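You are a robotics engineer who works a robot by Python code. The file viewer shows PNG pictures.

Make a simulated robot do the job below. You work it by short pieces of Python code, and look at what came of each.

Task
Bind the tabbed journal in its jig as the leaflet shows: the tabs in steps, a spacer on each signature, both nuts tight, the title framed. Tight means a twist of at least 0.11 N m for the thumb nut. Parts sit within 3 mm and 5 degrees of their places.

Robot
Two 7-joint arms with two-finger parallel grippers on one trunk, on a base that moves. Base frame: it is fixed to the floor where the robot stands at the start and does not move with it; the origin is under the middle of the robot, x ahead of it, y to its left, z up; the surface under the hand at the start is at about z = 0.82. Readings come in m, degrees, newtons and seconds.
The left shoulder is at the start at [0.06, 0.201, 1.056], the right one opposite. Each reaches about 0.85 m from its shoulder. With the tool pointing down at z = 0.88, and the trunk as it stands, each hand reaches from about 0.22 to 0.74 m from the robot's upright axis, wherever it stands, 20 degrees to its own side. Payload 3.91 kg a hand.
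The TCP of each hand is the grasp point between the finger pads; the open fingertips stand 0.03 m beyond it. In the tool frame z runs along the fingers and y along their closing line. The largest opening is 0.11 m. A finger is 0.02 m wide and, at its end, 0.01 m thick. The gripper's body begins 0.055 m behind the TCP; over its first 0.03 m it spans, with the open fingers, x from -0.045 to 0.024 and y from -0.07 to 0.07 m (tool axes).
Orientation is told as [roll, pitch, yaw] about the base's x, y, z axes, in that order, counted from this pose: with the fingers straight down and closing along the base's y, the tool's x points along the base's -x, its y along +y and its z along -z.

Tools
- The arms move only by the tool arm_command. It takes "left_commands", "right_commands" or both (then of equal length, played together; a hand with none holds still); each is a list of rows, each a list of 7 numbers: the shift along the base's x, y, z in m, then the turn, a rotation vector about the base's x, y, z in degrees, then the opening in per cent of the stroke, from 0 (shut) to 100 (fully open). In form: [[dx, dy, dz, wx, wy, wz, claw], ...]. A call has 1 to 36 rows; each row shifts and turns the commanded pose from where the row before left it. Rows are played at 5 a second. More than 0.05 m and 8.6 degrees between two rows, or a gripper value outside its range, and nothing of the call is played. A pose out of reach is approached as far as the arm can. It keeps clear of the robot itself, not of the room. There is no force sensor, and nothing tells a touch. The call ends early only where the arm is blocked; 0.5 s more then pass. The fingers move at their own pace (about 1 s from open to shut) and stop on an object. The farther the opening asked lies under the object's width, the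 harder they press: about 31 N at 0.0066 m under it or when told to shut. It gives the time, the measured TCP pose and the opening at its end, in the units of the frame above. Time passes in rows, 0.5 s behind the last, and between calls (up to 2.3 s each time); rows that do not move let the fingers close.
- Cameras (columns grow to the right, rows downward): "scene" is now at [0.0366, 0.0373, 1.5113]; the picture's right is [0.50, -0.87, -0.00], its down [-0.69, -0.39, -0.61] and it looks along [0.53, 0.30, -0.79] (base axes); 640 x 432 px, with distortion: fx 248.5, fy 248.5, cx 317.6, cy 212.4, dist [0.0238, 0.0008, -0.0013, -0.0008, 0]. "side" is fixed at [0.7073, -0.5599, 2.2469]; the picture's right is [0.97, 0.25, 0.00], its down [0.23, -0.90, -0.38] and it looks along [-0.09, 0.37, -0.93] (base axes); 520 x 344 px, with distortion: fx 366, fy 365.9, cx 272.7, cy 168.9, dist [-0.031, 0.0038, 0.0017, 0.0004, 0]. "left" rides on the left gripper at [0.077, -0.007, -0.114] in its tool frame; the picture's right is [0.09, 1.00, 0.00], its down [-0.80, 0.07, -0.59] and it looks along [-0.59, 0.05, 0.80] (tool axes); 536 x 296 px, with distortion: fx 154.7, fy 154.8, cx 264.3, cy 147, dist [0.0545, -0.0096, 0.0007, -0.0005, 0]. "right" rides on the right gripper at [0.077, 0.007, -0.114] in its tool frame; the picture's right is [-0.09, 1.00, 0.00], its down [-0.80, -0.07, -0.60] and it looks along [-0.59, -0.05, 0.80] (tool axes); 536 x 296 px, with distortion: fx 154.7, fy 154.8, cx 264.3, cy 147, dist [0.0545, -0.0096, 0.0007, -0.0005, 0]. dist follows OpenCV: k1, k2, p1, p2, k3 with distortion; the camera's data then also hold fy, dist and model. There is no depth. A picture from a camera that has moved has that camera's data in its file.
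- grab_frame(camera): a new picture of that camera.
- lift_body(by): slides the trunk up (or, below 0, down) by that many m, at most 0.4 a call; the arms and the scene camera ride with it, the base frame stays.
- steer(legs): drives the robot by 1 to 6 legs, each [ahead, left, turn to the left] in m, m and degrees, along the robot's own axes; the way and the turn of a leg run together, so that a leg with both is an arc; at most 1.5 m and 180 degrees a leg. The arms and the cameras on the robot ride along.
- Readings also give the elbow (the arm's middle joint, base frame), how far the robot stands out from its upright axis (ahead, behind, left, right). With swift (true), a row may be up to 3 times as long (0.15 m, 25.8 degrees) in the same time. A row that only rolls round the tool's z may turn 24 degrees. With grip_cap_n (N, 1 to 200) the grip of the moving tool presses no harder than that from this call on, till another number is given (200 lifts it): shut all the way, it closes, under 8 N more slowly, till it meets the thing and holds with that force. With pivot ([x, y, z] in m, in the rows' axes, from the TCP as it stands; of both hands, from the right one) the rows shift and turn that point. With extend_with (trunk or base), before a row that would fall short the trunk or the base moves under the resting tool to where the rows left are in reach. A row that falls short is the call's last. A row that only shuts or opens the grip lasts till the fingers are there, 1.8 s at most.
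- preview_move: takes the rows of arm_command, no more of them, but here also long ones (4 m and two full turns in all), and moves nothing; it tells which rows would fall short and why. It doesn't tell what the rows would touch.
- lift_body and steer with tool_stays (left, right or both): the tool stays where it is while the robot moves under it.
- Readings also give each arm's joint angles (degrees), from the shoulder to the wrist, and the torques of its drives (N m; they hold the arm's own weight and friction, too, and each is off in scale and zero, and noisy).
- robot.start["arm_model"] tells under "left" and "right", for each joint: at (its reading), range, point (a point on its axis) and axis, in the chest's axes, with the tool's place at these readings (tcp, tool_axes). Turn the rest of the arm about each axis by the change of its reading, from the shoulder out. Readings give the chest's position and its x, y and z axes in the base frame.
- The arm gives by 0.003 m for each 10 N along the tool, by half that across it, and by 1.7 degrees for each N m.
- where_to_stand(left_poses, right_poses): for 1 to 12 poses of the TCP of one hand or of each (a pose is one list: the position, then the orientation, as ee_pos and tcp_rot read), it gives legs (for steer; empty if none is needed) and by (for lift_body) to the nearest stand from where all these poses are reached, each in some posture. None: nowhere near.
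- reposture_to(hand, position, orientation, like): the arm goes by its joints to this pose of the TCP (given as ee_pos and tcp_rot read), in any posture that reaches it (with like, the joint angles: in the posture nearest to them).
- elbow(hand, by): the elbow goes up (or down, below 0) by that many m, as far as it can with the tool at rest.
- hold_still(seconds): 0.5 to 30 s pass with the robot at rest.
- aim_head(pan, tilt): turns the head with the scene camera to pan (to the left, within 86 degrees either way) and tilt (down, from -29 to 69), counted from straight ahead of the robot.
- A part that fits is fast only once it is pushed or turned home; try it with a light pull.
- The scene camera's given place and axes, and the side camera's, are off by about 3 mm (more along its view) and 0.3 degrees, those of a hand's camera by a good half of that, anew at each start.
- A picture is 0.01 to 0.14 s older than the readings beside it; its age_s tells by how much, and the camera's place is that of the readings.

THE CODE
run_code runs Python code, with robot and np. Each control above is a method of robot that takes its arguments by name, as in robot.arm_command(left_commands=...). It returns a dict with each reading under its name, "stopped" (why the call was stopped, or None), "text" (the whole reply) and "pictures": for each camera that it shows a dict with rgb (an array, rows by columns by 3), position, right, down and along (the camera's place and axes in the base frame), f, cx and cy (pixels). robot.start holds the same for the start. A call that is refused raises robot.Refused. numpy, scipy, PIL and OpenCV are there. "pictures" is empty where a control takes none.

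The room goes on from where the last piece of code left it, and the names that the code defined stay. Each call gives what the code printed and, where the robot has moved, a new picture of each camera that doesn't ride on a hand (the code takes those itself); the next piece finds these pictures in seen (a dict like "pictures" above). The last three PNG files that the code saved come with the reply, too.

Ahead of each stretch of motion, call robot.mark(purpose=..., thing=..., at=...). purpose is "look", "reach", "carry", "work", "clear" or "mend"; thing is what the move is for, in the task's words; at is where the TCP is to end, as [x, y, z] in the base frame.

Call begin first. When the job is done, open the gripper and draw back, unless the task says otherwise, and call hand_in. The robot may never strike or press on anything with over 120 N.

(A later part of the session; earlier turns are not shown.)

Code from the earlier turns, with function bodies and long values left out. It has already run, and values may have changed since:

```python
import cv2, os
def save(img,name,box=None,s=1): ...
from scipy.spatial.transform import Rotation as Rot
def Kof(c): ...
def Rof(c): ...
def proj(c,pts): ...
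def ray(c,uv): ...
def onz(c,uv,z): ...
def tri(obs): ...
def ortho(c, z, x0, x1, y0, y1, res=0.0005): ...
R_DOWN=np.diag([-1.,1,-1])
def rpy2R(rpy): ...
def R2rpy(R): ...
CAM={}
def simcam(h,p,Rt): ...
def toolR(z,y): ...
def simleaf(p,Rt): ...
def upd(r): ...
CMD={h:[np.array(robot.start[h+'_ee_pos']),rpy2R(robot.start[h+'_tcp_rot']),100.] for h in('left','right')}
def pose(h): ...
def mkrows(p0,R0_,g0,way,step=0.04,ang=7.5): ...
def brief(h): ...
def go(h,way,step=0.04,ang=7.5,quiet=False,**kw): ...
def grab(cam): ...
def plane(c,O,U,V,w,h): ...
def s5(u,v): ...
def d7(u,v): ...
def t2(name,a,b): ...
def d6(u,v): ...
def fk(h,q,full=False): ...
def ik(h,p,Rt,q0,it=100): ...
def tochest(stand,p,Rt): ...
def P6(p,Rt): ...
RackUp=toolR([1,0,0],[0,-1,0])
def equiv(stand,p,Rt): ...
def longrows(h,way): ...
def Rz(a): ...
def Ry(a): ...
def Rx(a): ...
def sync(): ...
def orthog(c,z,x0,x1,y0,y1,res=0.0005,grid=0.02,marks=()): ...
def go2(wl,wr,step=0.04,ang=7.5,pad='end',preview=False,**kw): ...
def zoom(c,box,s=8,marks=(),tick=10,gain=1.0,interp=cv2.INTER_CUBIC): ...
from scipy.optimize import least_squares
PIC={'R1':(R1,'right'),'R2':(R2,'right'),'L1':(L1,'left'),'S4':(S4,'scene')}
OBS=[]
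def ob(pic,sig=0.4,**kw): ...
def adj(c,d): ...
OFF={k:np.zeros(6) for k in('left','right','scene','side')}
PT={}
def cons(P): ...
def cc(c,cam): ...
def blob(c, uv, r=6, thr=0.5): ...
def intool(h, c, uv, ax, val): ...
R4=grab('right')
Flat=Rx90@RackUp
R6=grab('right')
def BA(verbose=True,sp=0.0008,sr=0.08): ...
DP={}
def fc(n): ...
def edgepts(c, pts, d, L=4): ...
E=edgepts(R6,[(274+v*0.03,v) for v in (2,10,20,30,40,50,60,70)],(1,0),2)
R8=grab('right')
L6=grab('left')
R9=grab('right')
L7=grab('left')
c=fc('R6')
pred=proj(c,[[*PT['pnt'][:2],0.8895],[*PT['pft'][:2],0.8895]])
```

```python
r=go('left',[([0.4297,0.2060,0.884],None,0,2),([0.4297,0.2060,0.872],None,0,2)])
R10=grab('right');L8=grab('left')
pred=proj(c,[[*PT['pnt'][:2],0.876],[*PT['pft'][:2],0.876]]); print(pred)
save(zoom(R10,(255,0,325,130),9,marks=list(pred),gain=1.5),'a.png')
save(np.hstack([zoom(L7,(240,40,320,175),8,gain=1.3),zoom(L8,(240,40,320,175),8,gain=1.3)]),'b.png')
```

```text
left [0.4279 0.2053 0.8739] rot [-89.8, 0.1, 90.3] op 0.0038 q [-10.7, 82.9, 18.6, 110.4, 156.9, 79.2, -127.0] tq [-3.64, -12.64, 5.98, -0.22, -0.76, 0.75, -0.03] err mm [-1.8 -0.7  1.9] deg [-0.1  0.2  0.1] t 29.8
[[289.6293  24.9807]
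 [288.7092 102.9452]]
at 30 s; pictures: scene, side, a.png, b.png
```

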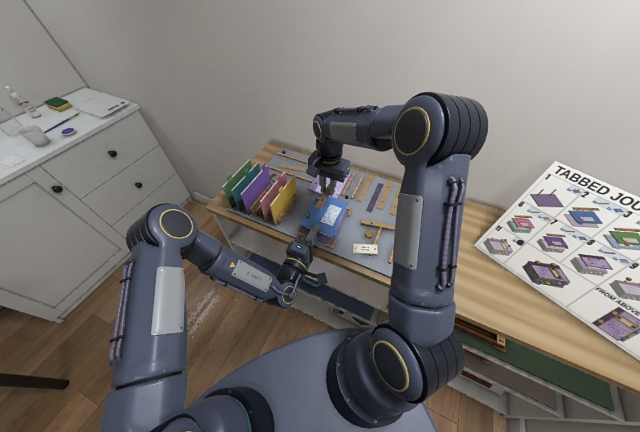

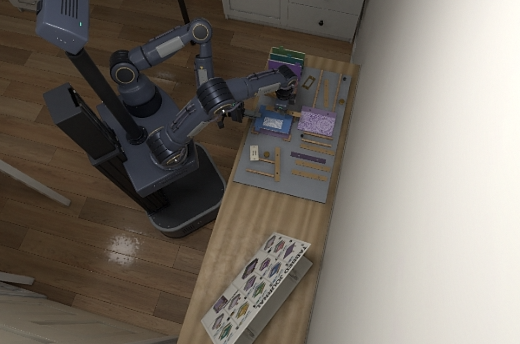

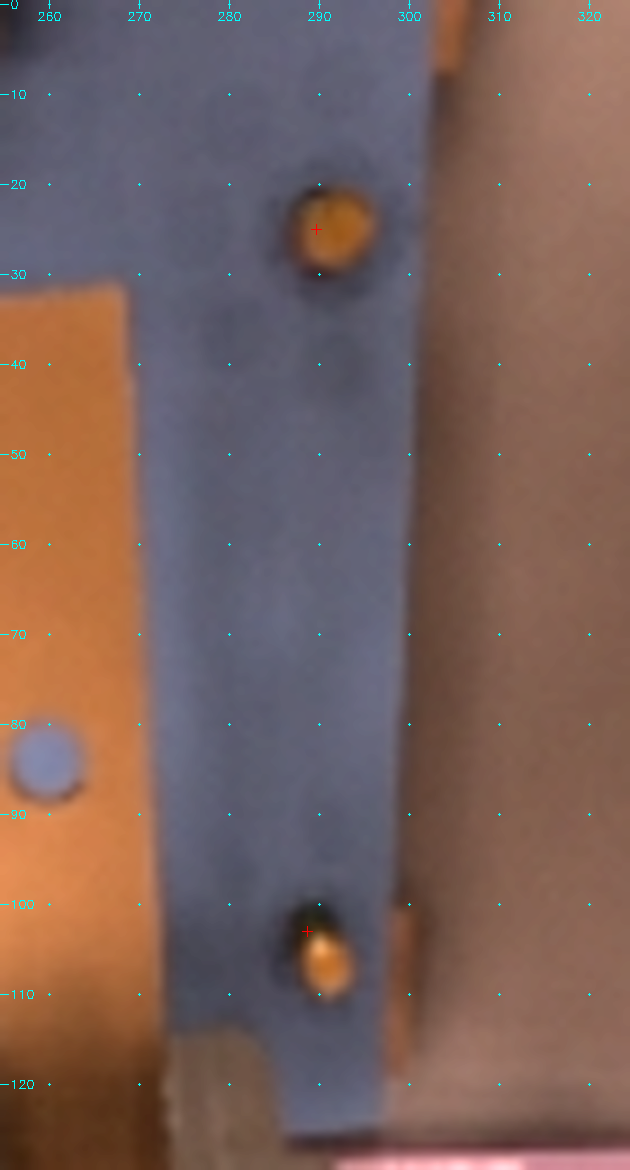

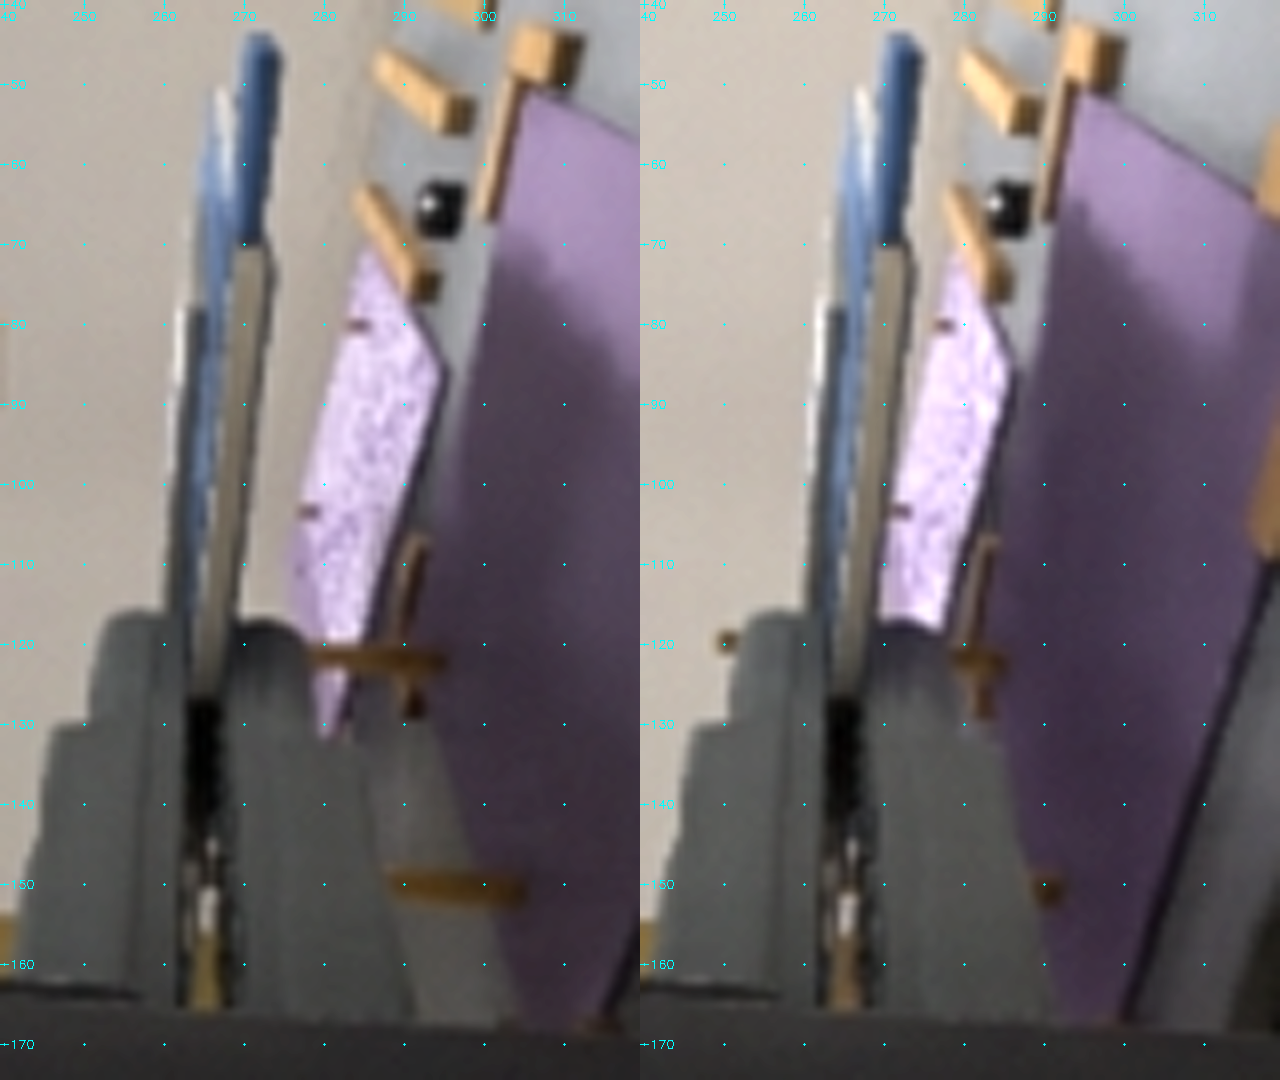

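```python
robot.mark(purpose='carry',thing='blue signature',at=[0.4297,0.206,0.849])
r=go('left',[([0.4297,0.2060,0.849],None,0,4)])
robot.mark(purpose='clear',thing='blue signature',at=[0.385,0.206,0.852])
r=go('left',[(None,None,9.5),([0.405,0.2060,0.849],None,9.5,4),([0.385,0.2060,0.852],None,12,1)])
R11=grab('right');L9=grab('left')
save(R11,'a.png',s=2.5)
save(zoom(L9,(200,0,380,175),7,gain=1.3),'b.png')
```

```text
left [0.4276 0.2048 0.8495] rot [-89.8, 0.1, 90.3] op 0.0038 q [-10.4, 86.5, 16.9, 107.9, 155.0, 80.4, -126.3] tq [-3.77, -13.65, 6.38, 0.39, -0.66, 0.73, -0.05] err mm [-2.1 -1.2  0.5] deg [-0.1  0.2  0.1] t 31.0
left [0.3835 0.206  0.854 ] rot [-89.9, 0.0, 90.5] op 0.0131 q [-8.5, 85.5, 14.8, 116.0, 152.8, 87.1, -128.1] tq [-3.61, -12.43, 5.62, 1.24, -0.62, 0.65, -0.06] err mm [-1.5  0.   2. ] deg [-0.   0.1  0.3] t 33.4
at 33 s; pictures: scene, side, a.png, b.png
```

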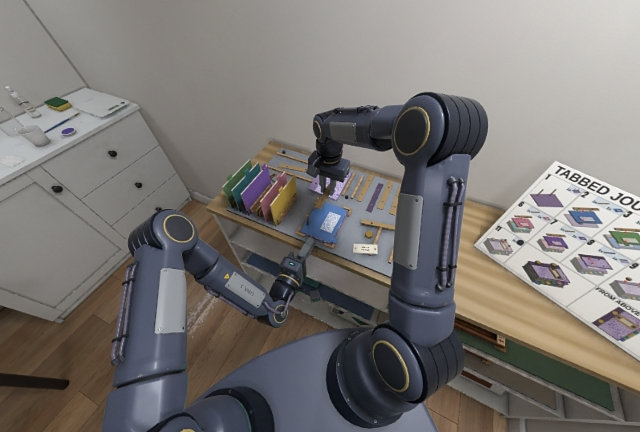

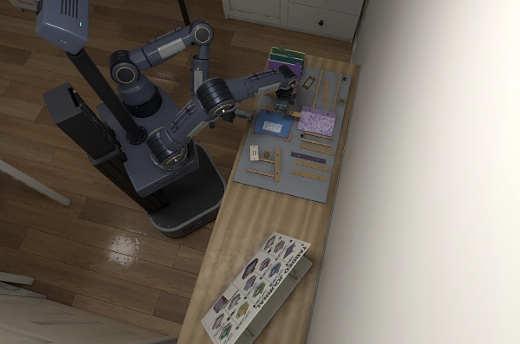

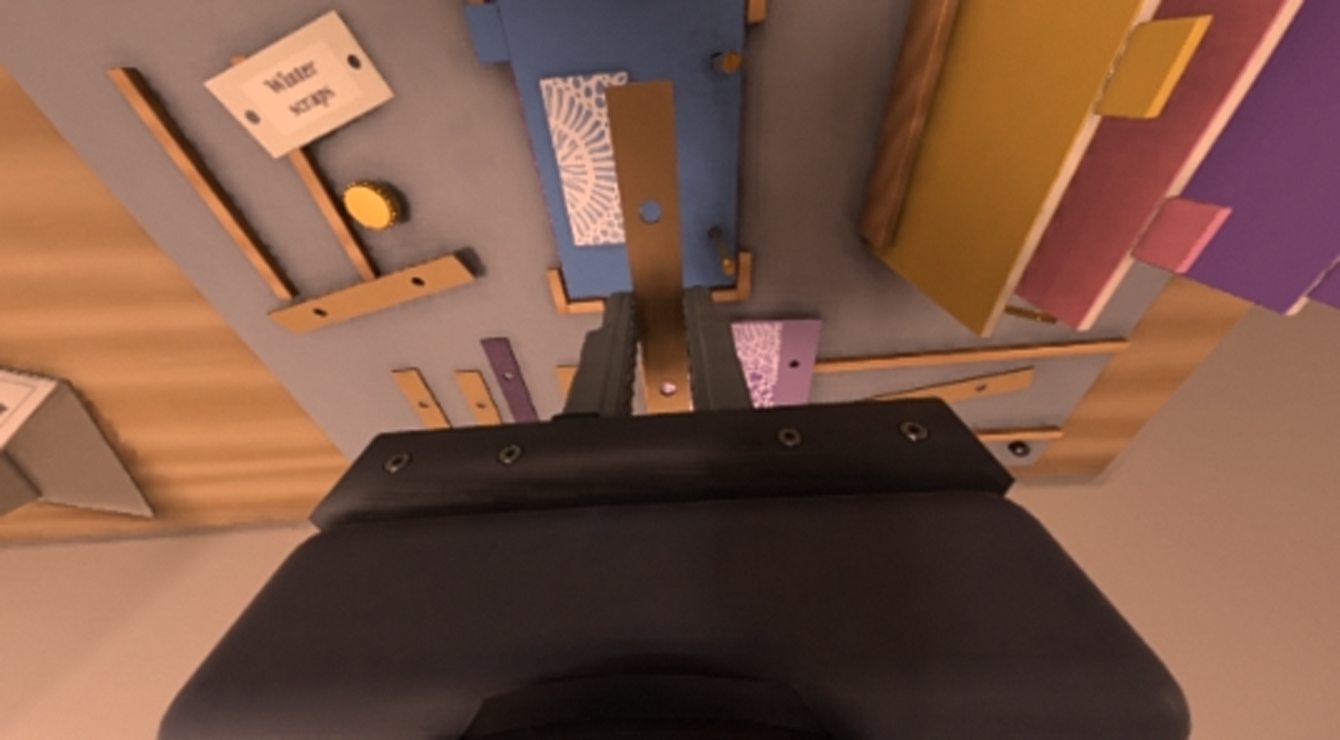

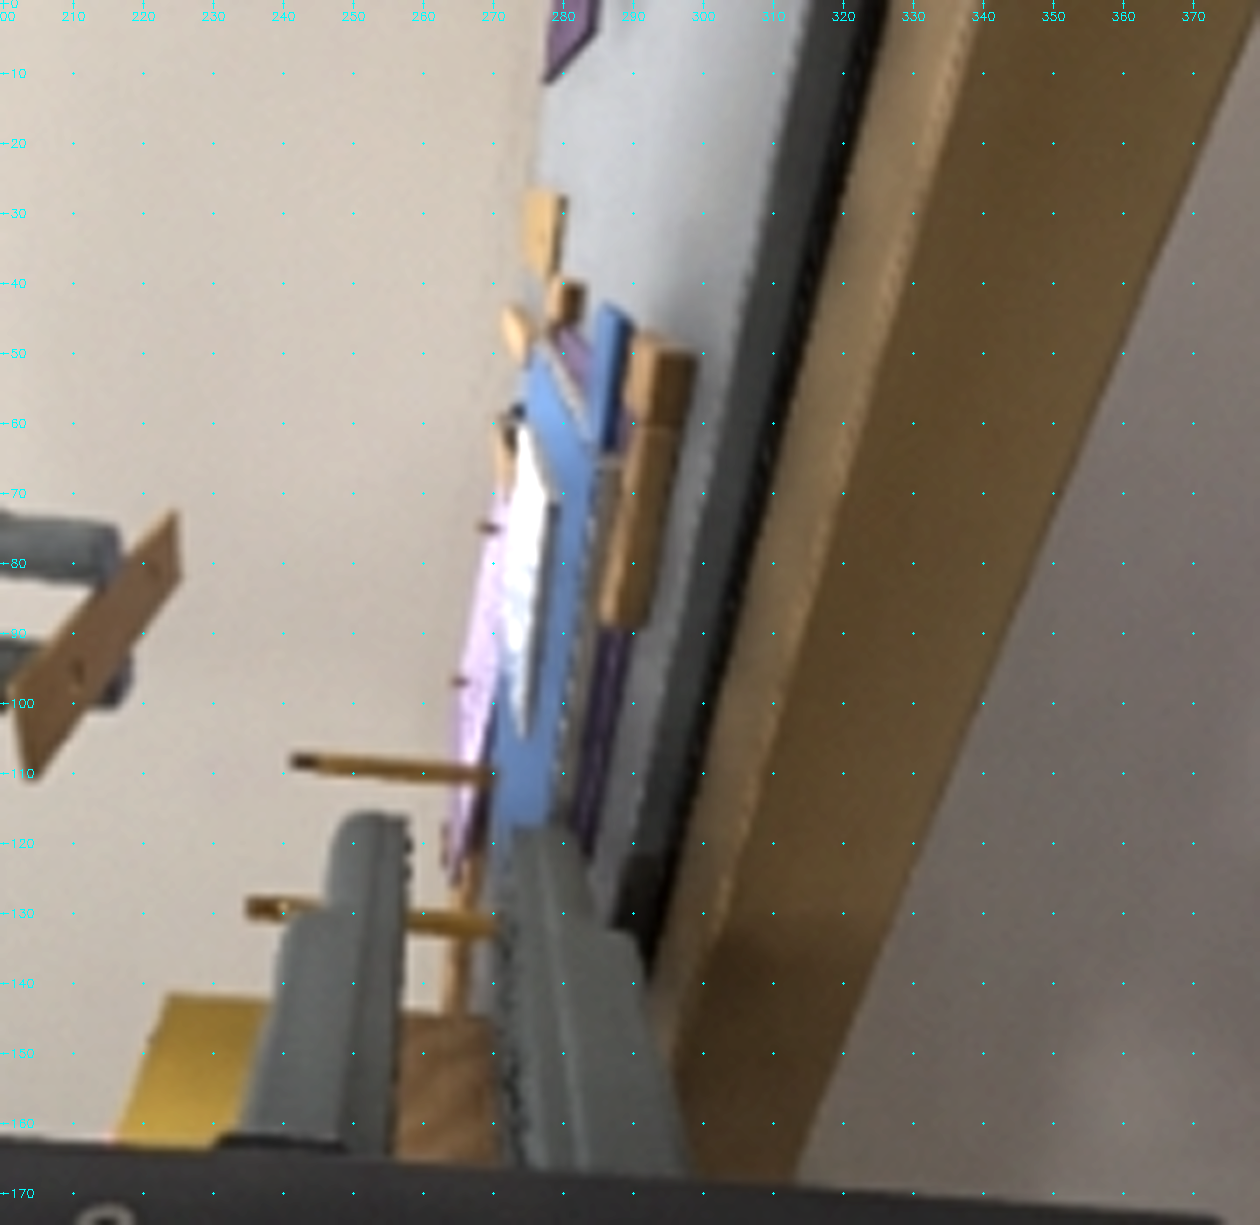

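```python
for h,sg in (('right',1),('left',-1)):
    al=np.array([-0.077,-0.007*sg,0.104]);al/=np.linalg.norm(al); ri=np.array([-0.007*sg,0.077,0]);ri/=np.linalg.norm(ri)
    CAM[h]=(np.array([0.077,0.007*sg,-0.114]),np.array([ri,np.cross(al,ri),al]))
print(CAM)
def toolcam(h):
    c=simcam(h,np.zeros(3),np.eye(3)); return adj(c,OFF[h])
def cam2tcp(h,c):
    t=toolcam(h); Rt=Rof(c).T@Rof(t); return c['position']-Rt@t['position'],Rt
def shot(h):
    c=grab(h); p,Rt=pose(h); c2=simcam(h,p,Rt)
    c['position']=(c['position']+c2['position'])/2
    dR=Rot.from_matrix(Rof(c2)@Rof(c).T).as_rotvec(); c['right'],c['down'],c['along']=Rot.from_rotvec(dR/2).as_matrix()@Rof(c)
    c['h']=h; c['cmd']=[CMD[h][0].copy(),CMD[h][1].copy()]; c['tcp']=(p,Rt); return c
def resect(c,h,obs,show=True,sp=0.0008,sr=0.08):
    c0=cc(c,h); X=np.array([o[0] for o in obs]); U=np.array([o[1] for o in obs]); sg=np.array([o[2] if len(o)>2 else 0.3 for o in obs])
    f=lambda d:np.r_[((proj(adj(c0,d),X)-U)/sg[:,None]).ravel(),d/([sp]*3+[sr]*3)]
    s=least_squares(f,np.zeros(6),x_scale=[.001]*3+[.1]*3,loss='soft_l1',f_scale=1.5); c1=adj(c0,s.x)
    if show: print('resect',len(obs),(s.x[:3]*1000).round(1),s.x[3:].round(2),'res',np.abs(proj(c1,X)-U).max(1).round(1))
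    return c1
PIC['R11']=(R11,'right')
LM={'cardR':5,'cardL':5,'El':4,'Er':4,'CovN':4,'Bn':3,'Cn':3,'Sn':3,'Fl':3}
def marks(c,h,names):
    c0=cc(c,h); out=[]
    for k in names:
        uv=proj(c0,PT[k])[0]
        if not(6<uv[0]<530 and 6<uv[1]<290): continue
        dist=np.linalg.norm(PT[k]-c0['position']); rr=int(round(np.clip(0.0075*155/dist*0.5+2,3,8)))
        b,d=blob(c,uv,rr)
        if d>0 and np.linalg.norm(b-uv)<2.5: out.append((k,b,d))
    return out
m=marks(R11,'right',LM); print(m)
save(zoom(R11,(240,0,320,170),8,gain=1.5),'a.png')
```

```text
{'right': (array([ 0.077,  0.007, -0.114]), array([[-0.0905,  0.9959,  0.    ],
       [-0.7992, -0.0727, -0.5966],
       [-0.5942, -0.054 ,  0.8025]])), 'left': (array([ 0.077, -0.007, -0.114]), array([[ 0.0905,  0.9959,  0.    ],
       [-0.7992,  0.0727, -0.5966],
       [-0.5942,  0.054 ,  0.8025]]))}
[('cardR', array([100.5017,  46.3825]), np.float64(4.8460495300128175)), ('cardL', array([141.0989,  24.2035]), np.float64(4.871526496208163)), ('El', array([166.6248, 112.1967]), np.float64(3.7846987830302403)), ('Er', array([127.5806, 124.5005]), np.float64(3.7846987830302403)), ('CovN', array([317.236, 145.191]), np.float64(3.321858323444586)), ('Bn', array([168.8135, 161.5199]), np.float64(3.2355615399700803)), ('Cn', array([191.9553, 161.7588]), np.float64(3.0090111122547003)), ('Sn', array([203.1446, 149.5633]), np.float64(2.6794880708264137)), ('Fl', array([392.0117, 154.755 ]), np.float64(3.1804372069918685))]
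at 33 s; pictures: a.png
```

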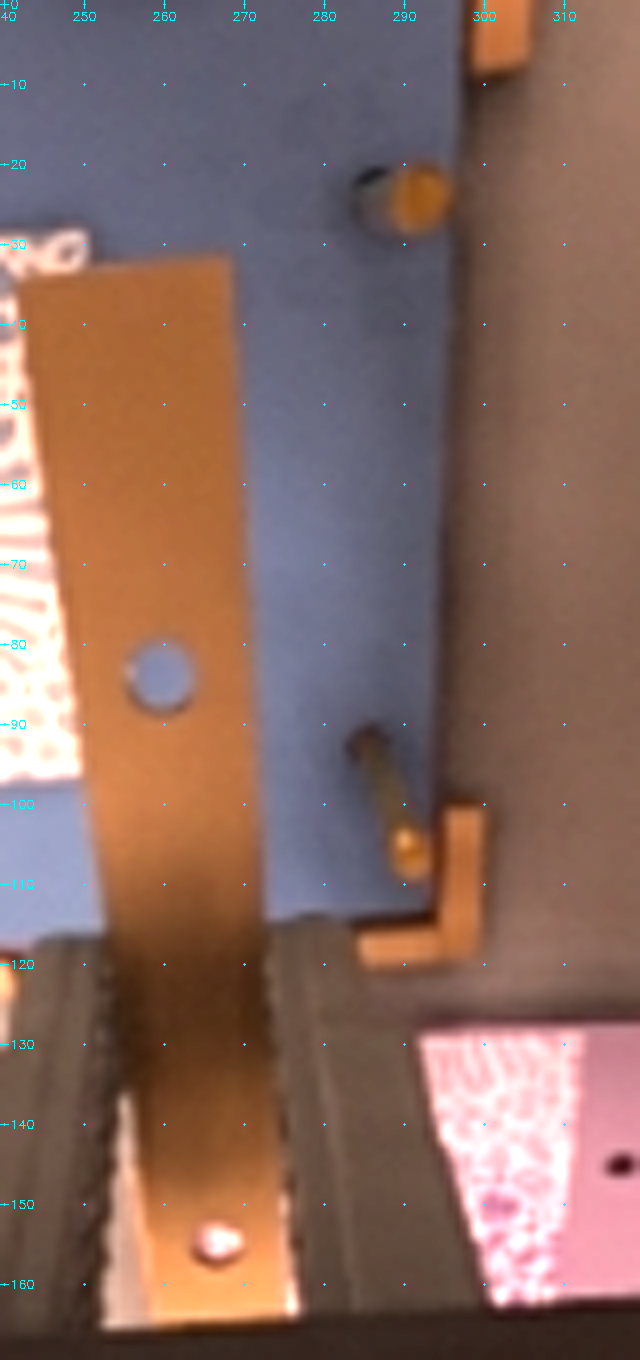

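```python
OBS[:]=[o for o in OBS if not(o[0]=='R6' and o[1] in('pnt','pft'))]
ob('R6',0.4,pnt=(293.1,24.6),pft=(290.9,109.8))
ob('R11',0.3,**{k:b for k,b,d in m})
PIC['L9']=(L9,'left')
BA()
def goldblob(c,uv,r=7):
    s=6; u,v=uv
    for _ in range(2):
        p=cv2.getRectSubPix(c['rgb'],(2*r+1,2*r+1),(float(u),float(v))).astype(np.float32)
        p=cv2.resize(p,None,fx=s,fy=s,interpolation=cv2.INTER_CUBIC); n=p.shape[0]
        yy,xx=np.mgrid[:n,:n]; xx=(xx+.5)/s-.5-r; yy=(yy+.5)/s-.5-r; rr=np.hypot(xx,yy)
        d=p[...,0]+0.5*p[...,1]-1.5*p[...,2]; bg=np.median(d[(rr>r-1)&(rr<r)]); ref=np.median(d[rr<2]); mm=((d-bg)/(ref-bg)>0.5)&(rr<r-1)
        u+=xx[mm].mean(); v+=yy[mm].mean()
    return np.array([u,v]),2*np.sqrt(mm.sum()/np.pi)/s
for n in('R6','R11'):
    c=fc(n); b=goldblob(PIC[n][0],(292,24.5)); print(n,b,onz(c,b[0],0.890),cam2tcp('right',c)[0])
c=fc('R11'); print(onz(c,[(291,109.3)],PT['pft'][2]),onz(c,[(285.3,92.8)],0.837),PT['pnt'],PT['pft'])
t=toolcam('right')
def inhand(h,uv,z):
    t=toolcam(h); return onz(t,uv,z)
for z in(0.026,0.027,0.028): 
    H=inhand('right',[(259.7,84.2),(266.6,155.1)],z); print(z,H,np.linalg.norm(H[0]-H[1]))
print(blob(R4,(259.8,84.3),7),blob(R4,(266.8,155.5),5),blob(R11,(259.8,84.3),7),blob(R11,(266.6,155),5))
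```

```text
R1 rms 0.19 [0.1 0.3 0.8] [-0.    0.01 -0.12] []
R2 rms 0.11 [0.2 0.7 0.2] [ 0.04 -0.01  0.02] []
L1 rms 0.2 [ 0.   0.1 -0.2] [ 0.   -0.02 -0.02] []
S4 rms 0.2 [ 0.1 -0.1  0. ] [-0.01  0.   -0.  ] []
R3 rms 0.1 [-0.9 -0.3 -1. ] [0.   0.02 0.01] []
L2 rms 0.16 [-0.1  0.1  0.1] [0.01 0.01 0.01] []
R6 rms 0.29 [ 0.3 -0.4  0.2] [ 0.01 -0.01  0.05] [('pft', [-0.0, -1.1])]
R11 rms 0.14 [ 0.2 -0.1 -0.3] [-0.02 -0.01  0.02] []
{'left': array([-0.0003,  0.0009, -0.0005,  0.0574, -0.0301, -0.0866]), 'right': array([ 0.0001,  0.0003,  0.0001,  0.1701, -0.0435,  0.0131]), 'scene': array([ 0.0016, -0.0017,  0.0002, -0.1531,  0.0402, -0.0127]), 'side': array([ 0., -0., -0.,  0., -0.,  0.])}
R6 (array([292.0109,  24.5528]), np.float64(7.293361279809507)) [[0.4737 0.249  0.89  ]] [0.5509 0.2158 0.9634]
R11 (array([292.2017,  24.3569]), np.float64(7.578736739959269)) [[0.4733 0.249  0.89  ]] [0.5507 0.2155 0.964 ]
[[0.5546 0.249  0.8952]] [[0.5526 0.2483 0.837 ]] [0.4738 0.2491 0.8952] [0.5537 0.249  0.8952]
0.026 [[ 0.04   -0.0002  0.026 ]
 [-0.0398 -0.0007  0.026 ]] 0.07980998800677633
0.027 [[ 0.0397 -0.0002  0.027 ]
 [-0.0407 -0.0008  0.027 ]] 0.08037940346200667
0.028 [[ 0.0394 -0.0003  0.028 ]
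 [-0.0415 -0.0008  0.028 ]] 0.08094881891723699
(array([259.7212,  84.4156]), np.float64(9.40692023773423)) (array([266.5842, 155.4531]), np.float64(5.372159374714264)) (array([259.739 ,  84.0336]), np.float64(8.195327082232888)) (array([267.2829, 154.5214]), np.float64(3.761263890318375))
at 33 s; pictures: none, as the robot has not moved
```

```python
robot.mark(purpose='carry',thing='spacer',at=[0.513,0.249,0.931])
wl=[([0.378,0.30,0.885],Rx(50)@RackUp,16),([0.378,0.526,0.8835],RackUp,20)]
wr=[([0.513,0.249,0.940],Rz(0.3)@R_DOWN,0,4),([0.513,0.249,0.931],None,0,3)]
r=go2(wl,wr)
R12=shot('right');L10=shot('left')
m=marks(R12,'right',LM); c=resect(R12,'right',[(PT[k],b) for k,b,d in m]); print([k for k,_,_ in m])
p,Rt=cam2tcp('right',c); print(p,R2rpy(Rt))
H=inhand('right',[(259.7,84.2),(266.6,155.1)],0.0263); print(p+H@Rt.T)
save(zoom(R12,(235,20,315,170),8,gain=1.5,marks=proj(c,[[0.4733,0.249,0.8952],[0.5533,0.249,0.8952],[0.4733,0.249,0.89]])),'a.png')
save(zoom(L10,(165,20,365,170),6,gain=1.2),'b.png')
```

```text
left [0.376  0.5253 0.8831] rot [81.6, 89.7, -98.3] op 0.0221 q [31.9, 70.1, 27.3, 88.5, 100.7, 44.6, 2.3] tq [-4.22, -14.51, 7.89, -0.92, 0.05, 0.9, -0.08] err mm [-2.  -0.7 -0.4] deg [-0.3   0.04  0.1 ] t 37.7
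right [0.5129 0.2506 0.9294] rot [0.2, 0.1, -0.1] op 0.0185 q [-8.9, 41.4, -6.5, 84.1, -18.5, 57.3, 59.6] tq [-5.62, -14.67, 1.81, -5.51, 0.06, 0.03, 0.01] err mm [-0.1  1.6 -1.6] deg [ 0.2  0.1 -0.4] t 37.7
resect 9 [-0.5 -0.   0.3] [-0.02 -0.04  0.02] res [0.2 0.3 0.1 0.1 0.2 1.7 1.1 0.1 0. ]
['cardR', 'cardL', 'El', 'Er', 'CovN', 'Bn', 'Cn', 'Sn', 'Fl']
[0.5129 0.25   0.9285] [0.2242 0.2271 0.0763]
[[0.4729 0.2499 0.9024]
 [0.5528 0.2495 0.9021]]
at 38 s; pictures: scene, side, a.png, b.png
```

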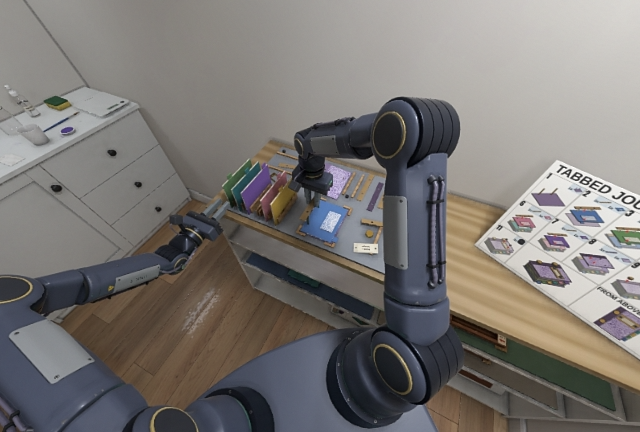

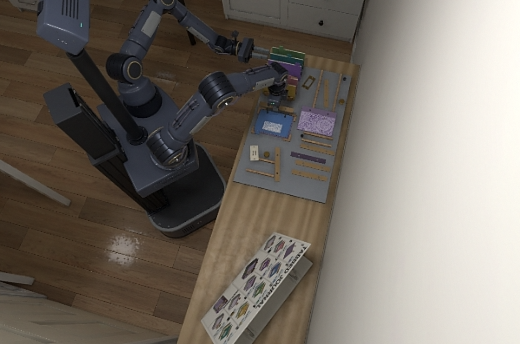

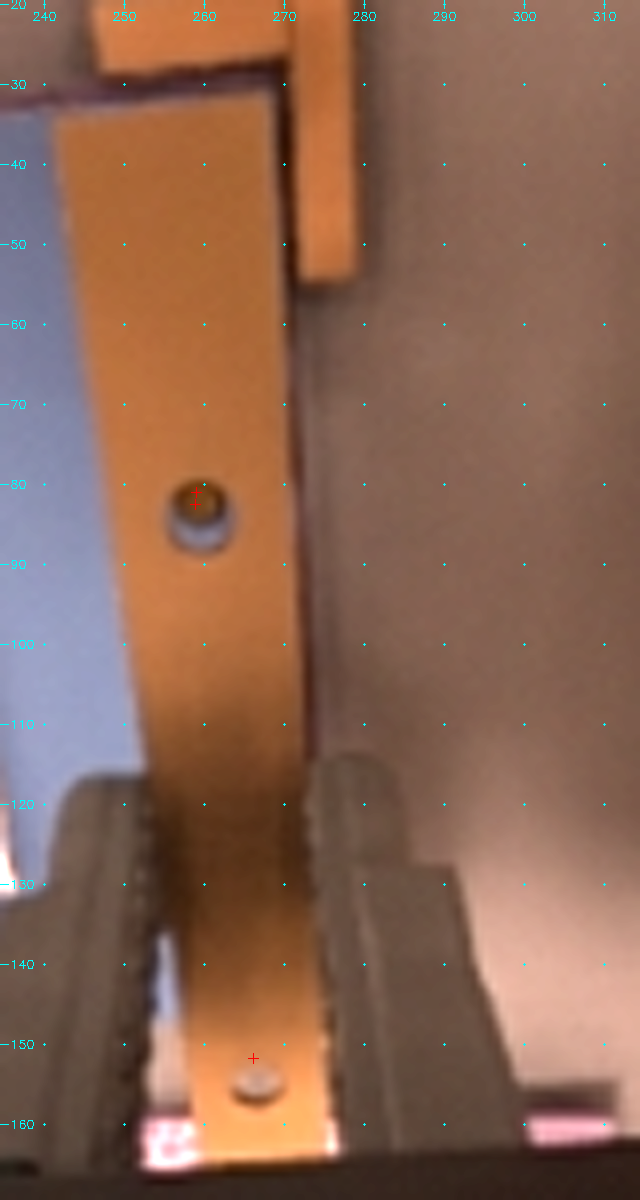

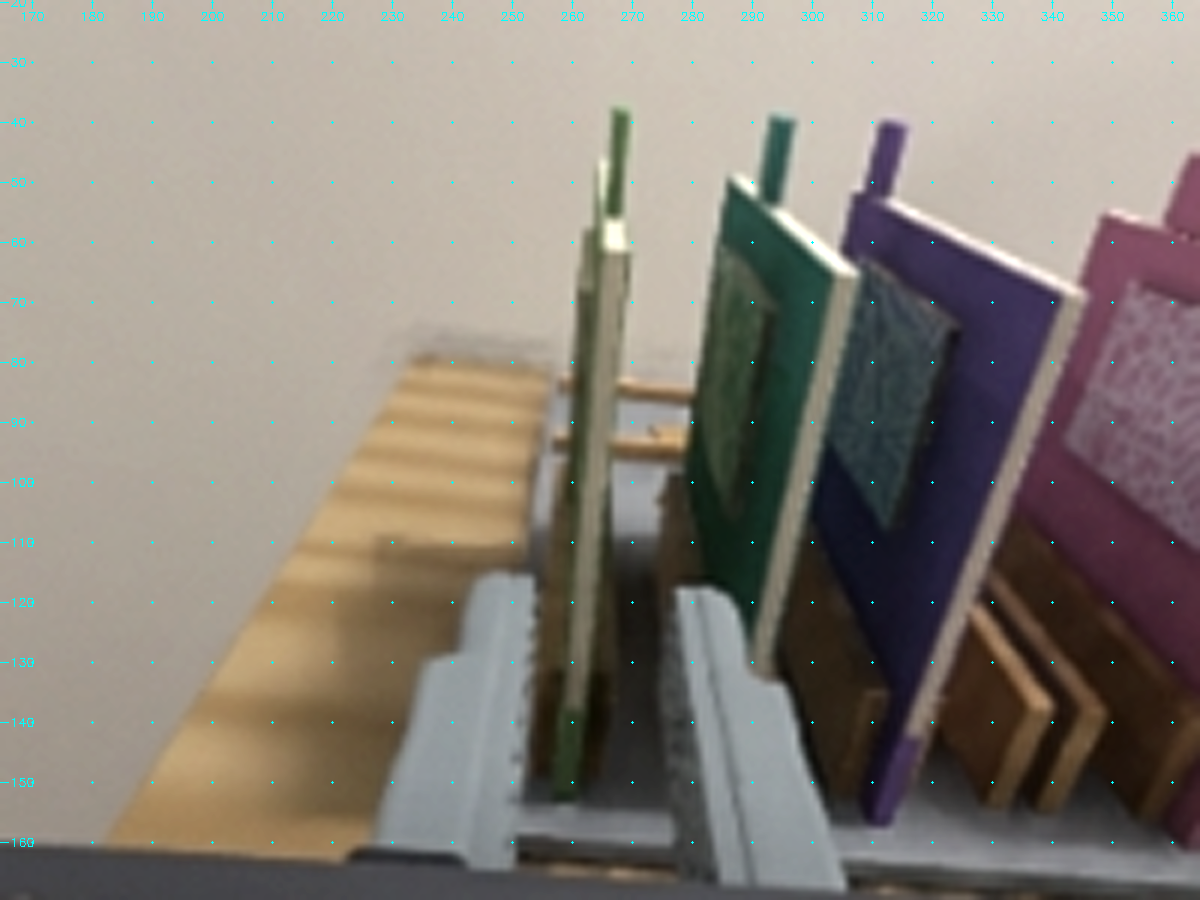

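```python
zt=0.4235-0.377
print(inhand('left',[(267,61.5),(259,153)],zt))
robot.mark(purpose='carry',thing='spacer',at=[0.5136,0.2487,0.868])
r=go2([([0.415,0.5275,0.8835],None,20,4)],[([0.5136,0.2487,0.926],Rz(0.5)@R_DOWN,0,1),([0.5136,0.2487,0.914],None,0,3)])
R13=shot('right');L11=shot('left')
save(zoom(R13,(235,20,315,170),8,gain=1.5),'a.png')
save(zoom(L11,(215,20,315,170),6,gain=1.2),'b.png')
```

```text
[[ 0.0539 -0.0025  0.0465]
 [-0.0538 -0.0024  0.0465]]
left [0.414  0.5287 0.8845] rot [85.7, 89.6, -94.1] op 0.0221 q [27.7, 73.0, 28.1, 82.5, 101.4, 42.1, 4.0] tq [-4.57, -14.82, 8.08, -1.18, 0.17, 0.83, -0.11] err mm [-1.   1.2  1. ] deg [-0.4   0.03  0.2 ] t 39.0
right [0.5136 0.2502 0.9132] rot [0.2, 0.0, 0.5] op 0.0185 q [-8.3, 42.9, -6.7, 84.8, -18.7, 55.0, 59.3] tq [-6.23, -14.58, 1.7, -5.58, 0.01, 0.1, 0.06] err mm [ 0.   1.5 -0.8] deg [ 0.2  0.  -0. ] t 39.0
at 39 s; pictures: scene, side, a.png, b.png
```

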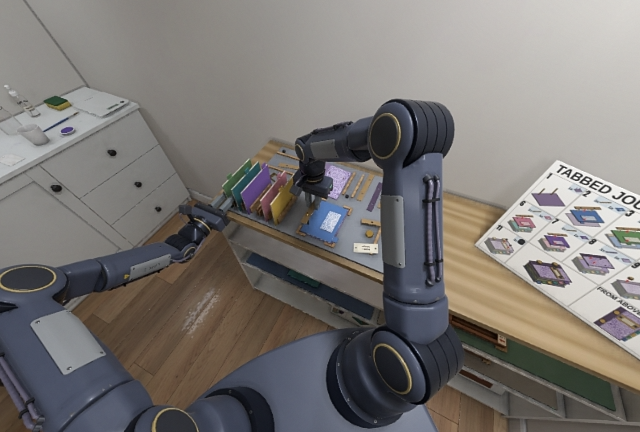

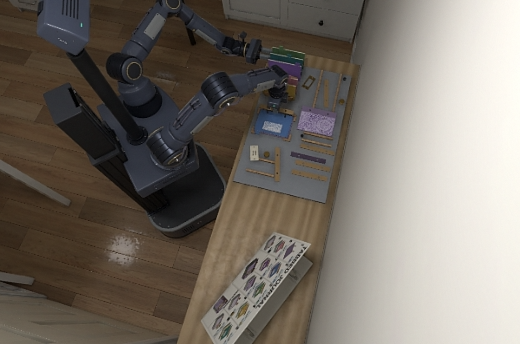

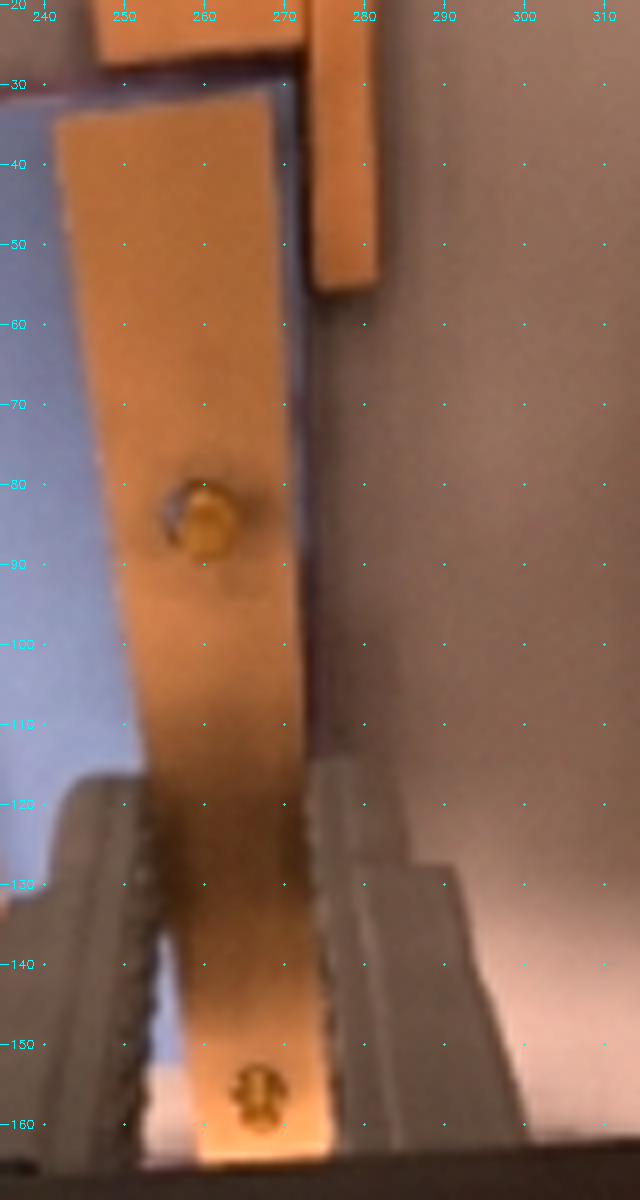

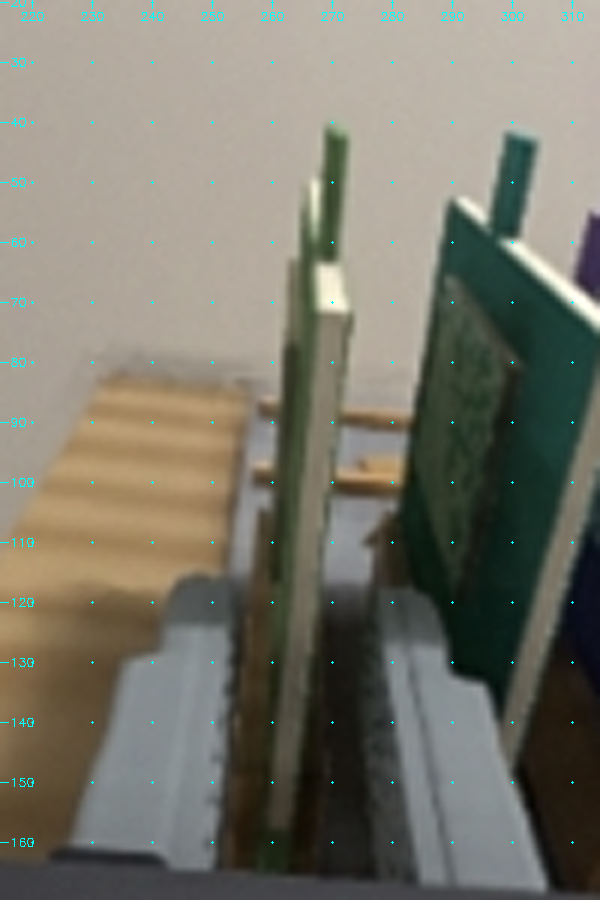

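```python
r=go2([(None,None,0),(None,None,0,4)],[([0.5136,0.2489,0.875],None,0,3),([0.5136,0.2489,0.8678],None,0,2)])
GL=pose('left')
R14=shot('right');L12=shot('left')
save(np.hstack([zoom(R14,(225,10,315,170),7,gain=1.5),zoom(L12,(225,10,315,170),7,gain=1.2)]),'a.png')
```

```text
left [0.413  0.5276 0.8842] rot [70.6, 89.6, -109.1] op 0.0038 q [27.7, 73.0, 28.1, 82.5, 101.5, 42.0, 4.0] tq [-5.16, -14.19, 8.16, -0.85, -0.11, 0.99, -0.01] err mm [-2.   0.1  0.7] deg [-0.38  0.13  0.3 ] t 40.3
right [0.5137 0.25   0.8672] rot [0.1, 0.1, 0.5] op 0.0185 q [-6.9, 47.8, -7.5, 85.5, -19.1, 49.2, 59.5] tq [-5.76, -15.26, 1.55, -5.13, -0.02, -0.01, 0.04] err mm [ 0.1  1.1 -0.6] deg [ 0.1  0.1 -0. ] t 40.3
at 40 s; pictures: scene, side, a.png
```

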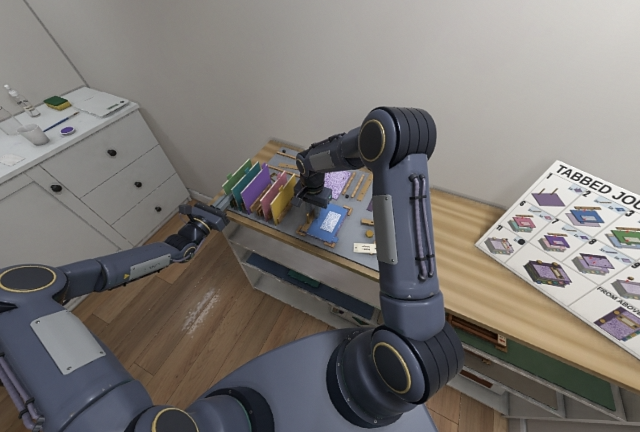

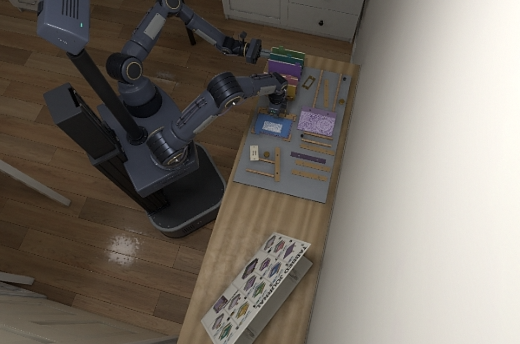

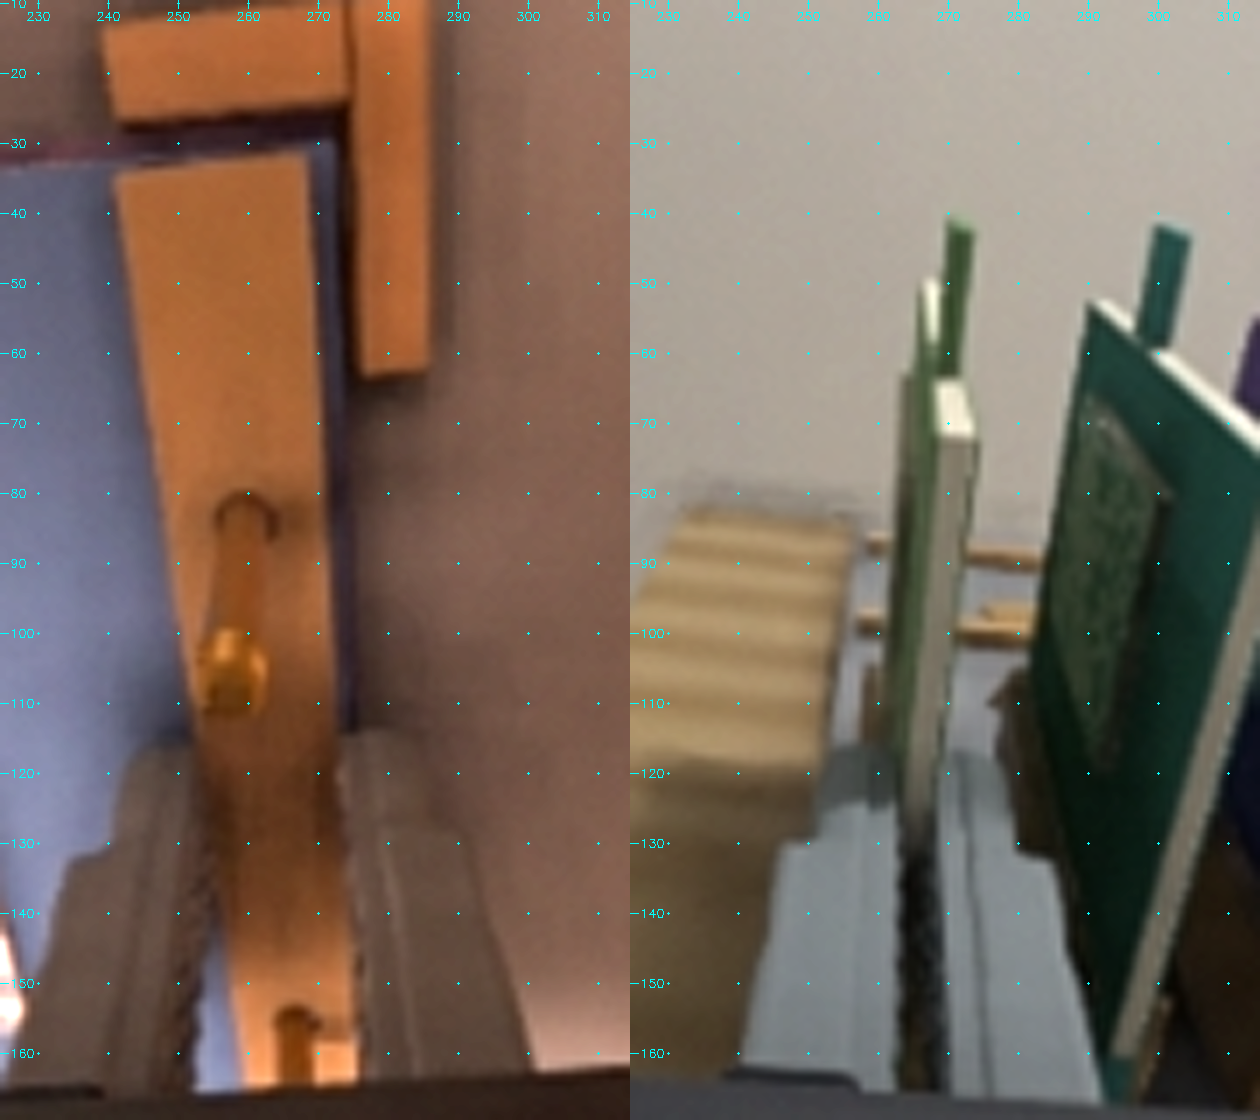

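```python
robot.mark(purpose='clear',thing='spacer',at=[0.5136,0.245,0.935])
r=go('right',[(None,None,26)])
robot.mark(purpose='carry',thing='green signature',at=[0.431,0.2073,0.904])
cB=(PT['Bn']+PT['Bf'])/2; yB=np.degrees(np.arctan2(*(PT['Bf']-PT['Bn'])[1::-1])); print(cB,yB)
wl=[([0.415,0.5275,0.915],None,0,2),([0.415,0.5275,1.02],None,0),([0.428,0.26,0.995],Rz(0.2)@Flat,0),([0.431,0.212,0.925],None,0,2),([0.431,0.2073,0.904],None,0,2)]
wr=[([0.5136,0.2489,0.935],None,26),([0.56,0.19,0.955],None,30),([0.70,0.02,0.91],Rz(yB)@R_DOWN,32),([cB[0],cB[1]-0.0005,0.875],None,32,2),([cB[0],cB[1]-0.0005,0.8582],None,32,3)]
go2(wl,wr,preview=True)
r=go2(wl,wr)
R15=shot('right');L13=shot('left')
save(np.hstack([zoom(R15,(205,0,385,170),5,gain=1.5),zoom(L13,(225,0,345,170),5,gain=1.2)]),'a.png')
```

```text
right [0.5139 0.2496 0.8672] rot [0.0, 0.0, 0.5] op 0.0288 q [-6.9, 47.8, -7.5, 85.4, -19.1, 49.3, 59.5] tq [-5.83, -14.29, 1.73, -4.87, 0.08, 0.08, 0.02] err mm [ 0.3  0.7 -0.6] deg [0. 0. 0.] t 41.1
[0.7155 0.0072 0.8324] 0.8888925259631812
23 every row is in reach
left [0.4299 0.2064 0.9055] rot [-90.0, 0.5, 90.1] op 0.0038 q [-18.3, 74.9, 13.8, 113.5, 162.8, 79.1, -119.4] tq [-3.44, -13.48, 5.19, -0.58, -0.67, 0.82, -0.04] err mm [-1.1 -0.9  1.5] deg [-0.5 -0.  -0.1] t 46.7
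right [0.7169 0.0066 0.8584] rot [0.0, -0.1, 0.6] op 0.0347 q [27.8, 45.6, -7.8, 68.1, -13.5, 56.2, 18.4] tq [-4.64, -16.27, 1.08, -5.11, -0.06, -0.36, 0.01] err mm [ 1.4 -0.1  0.2] deg [ 0.   -0.1  -0.29] t 46.7
at 47 s; pictures: scene, side, a.png
```

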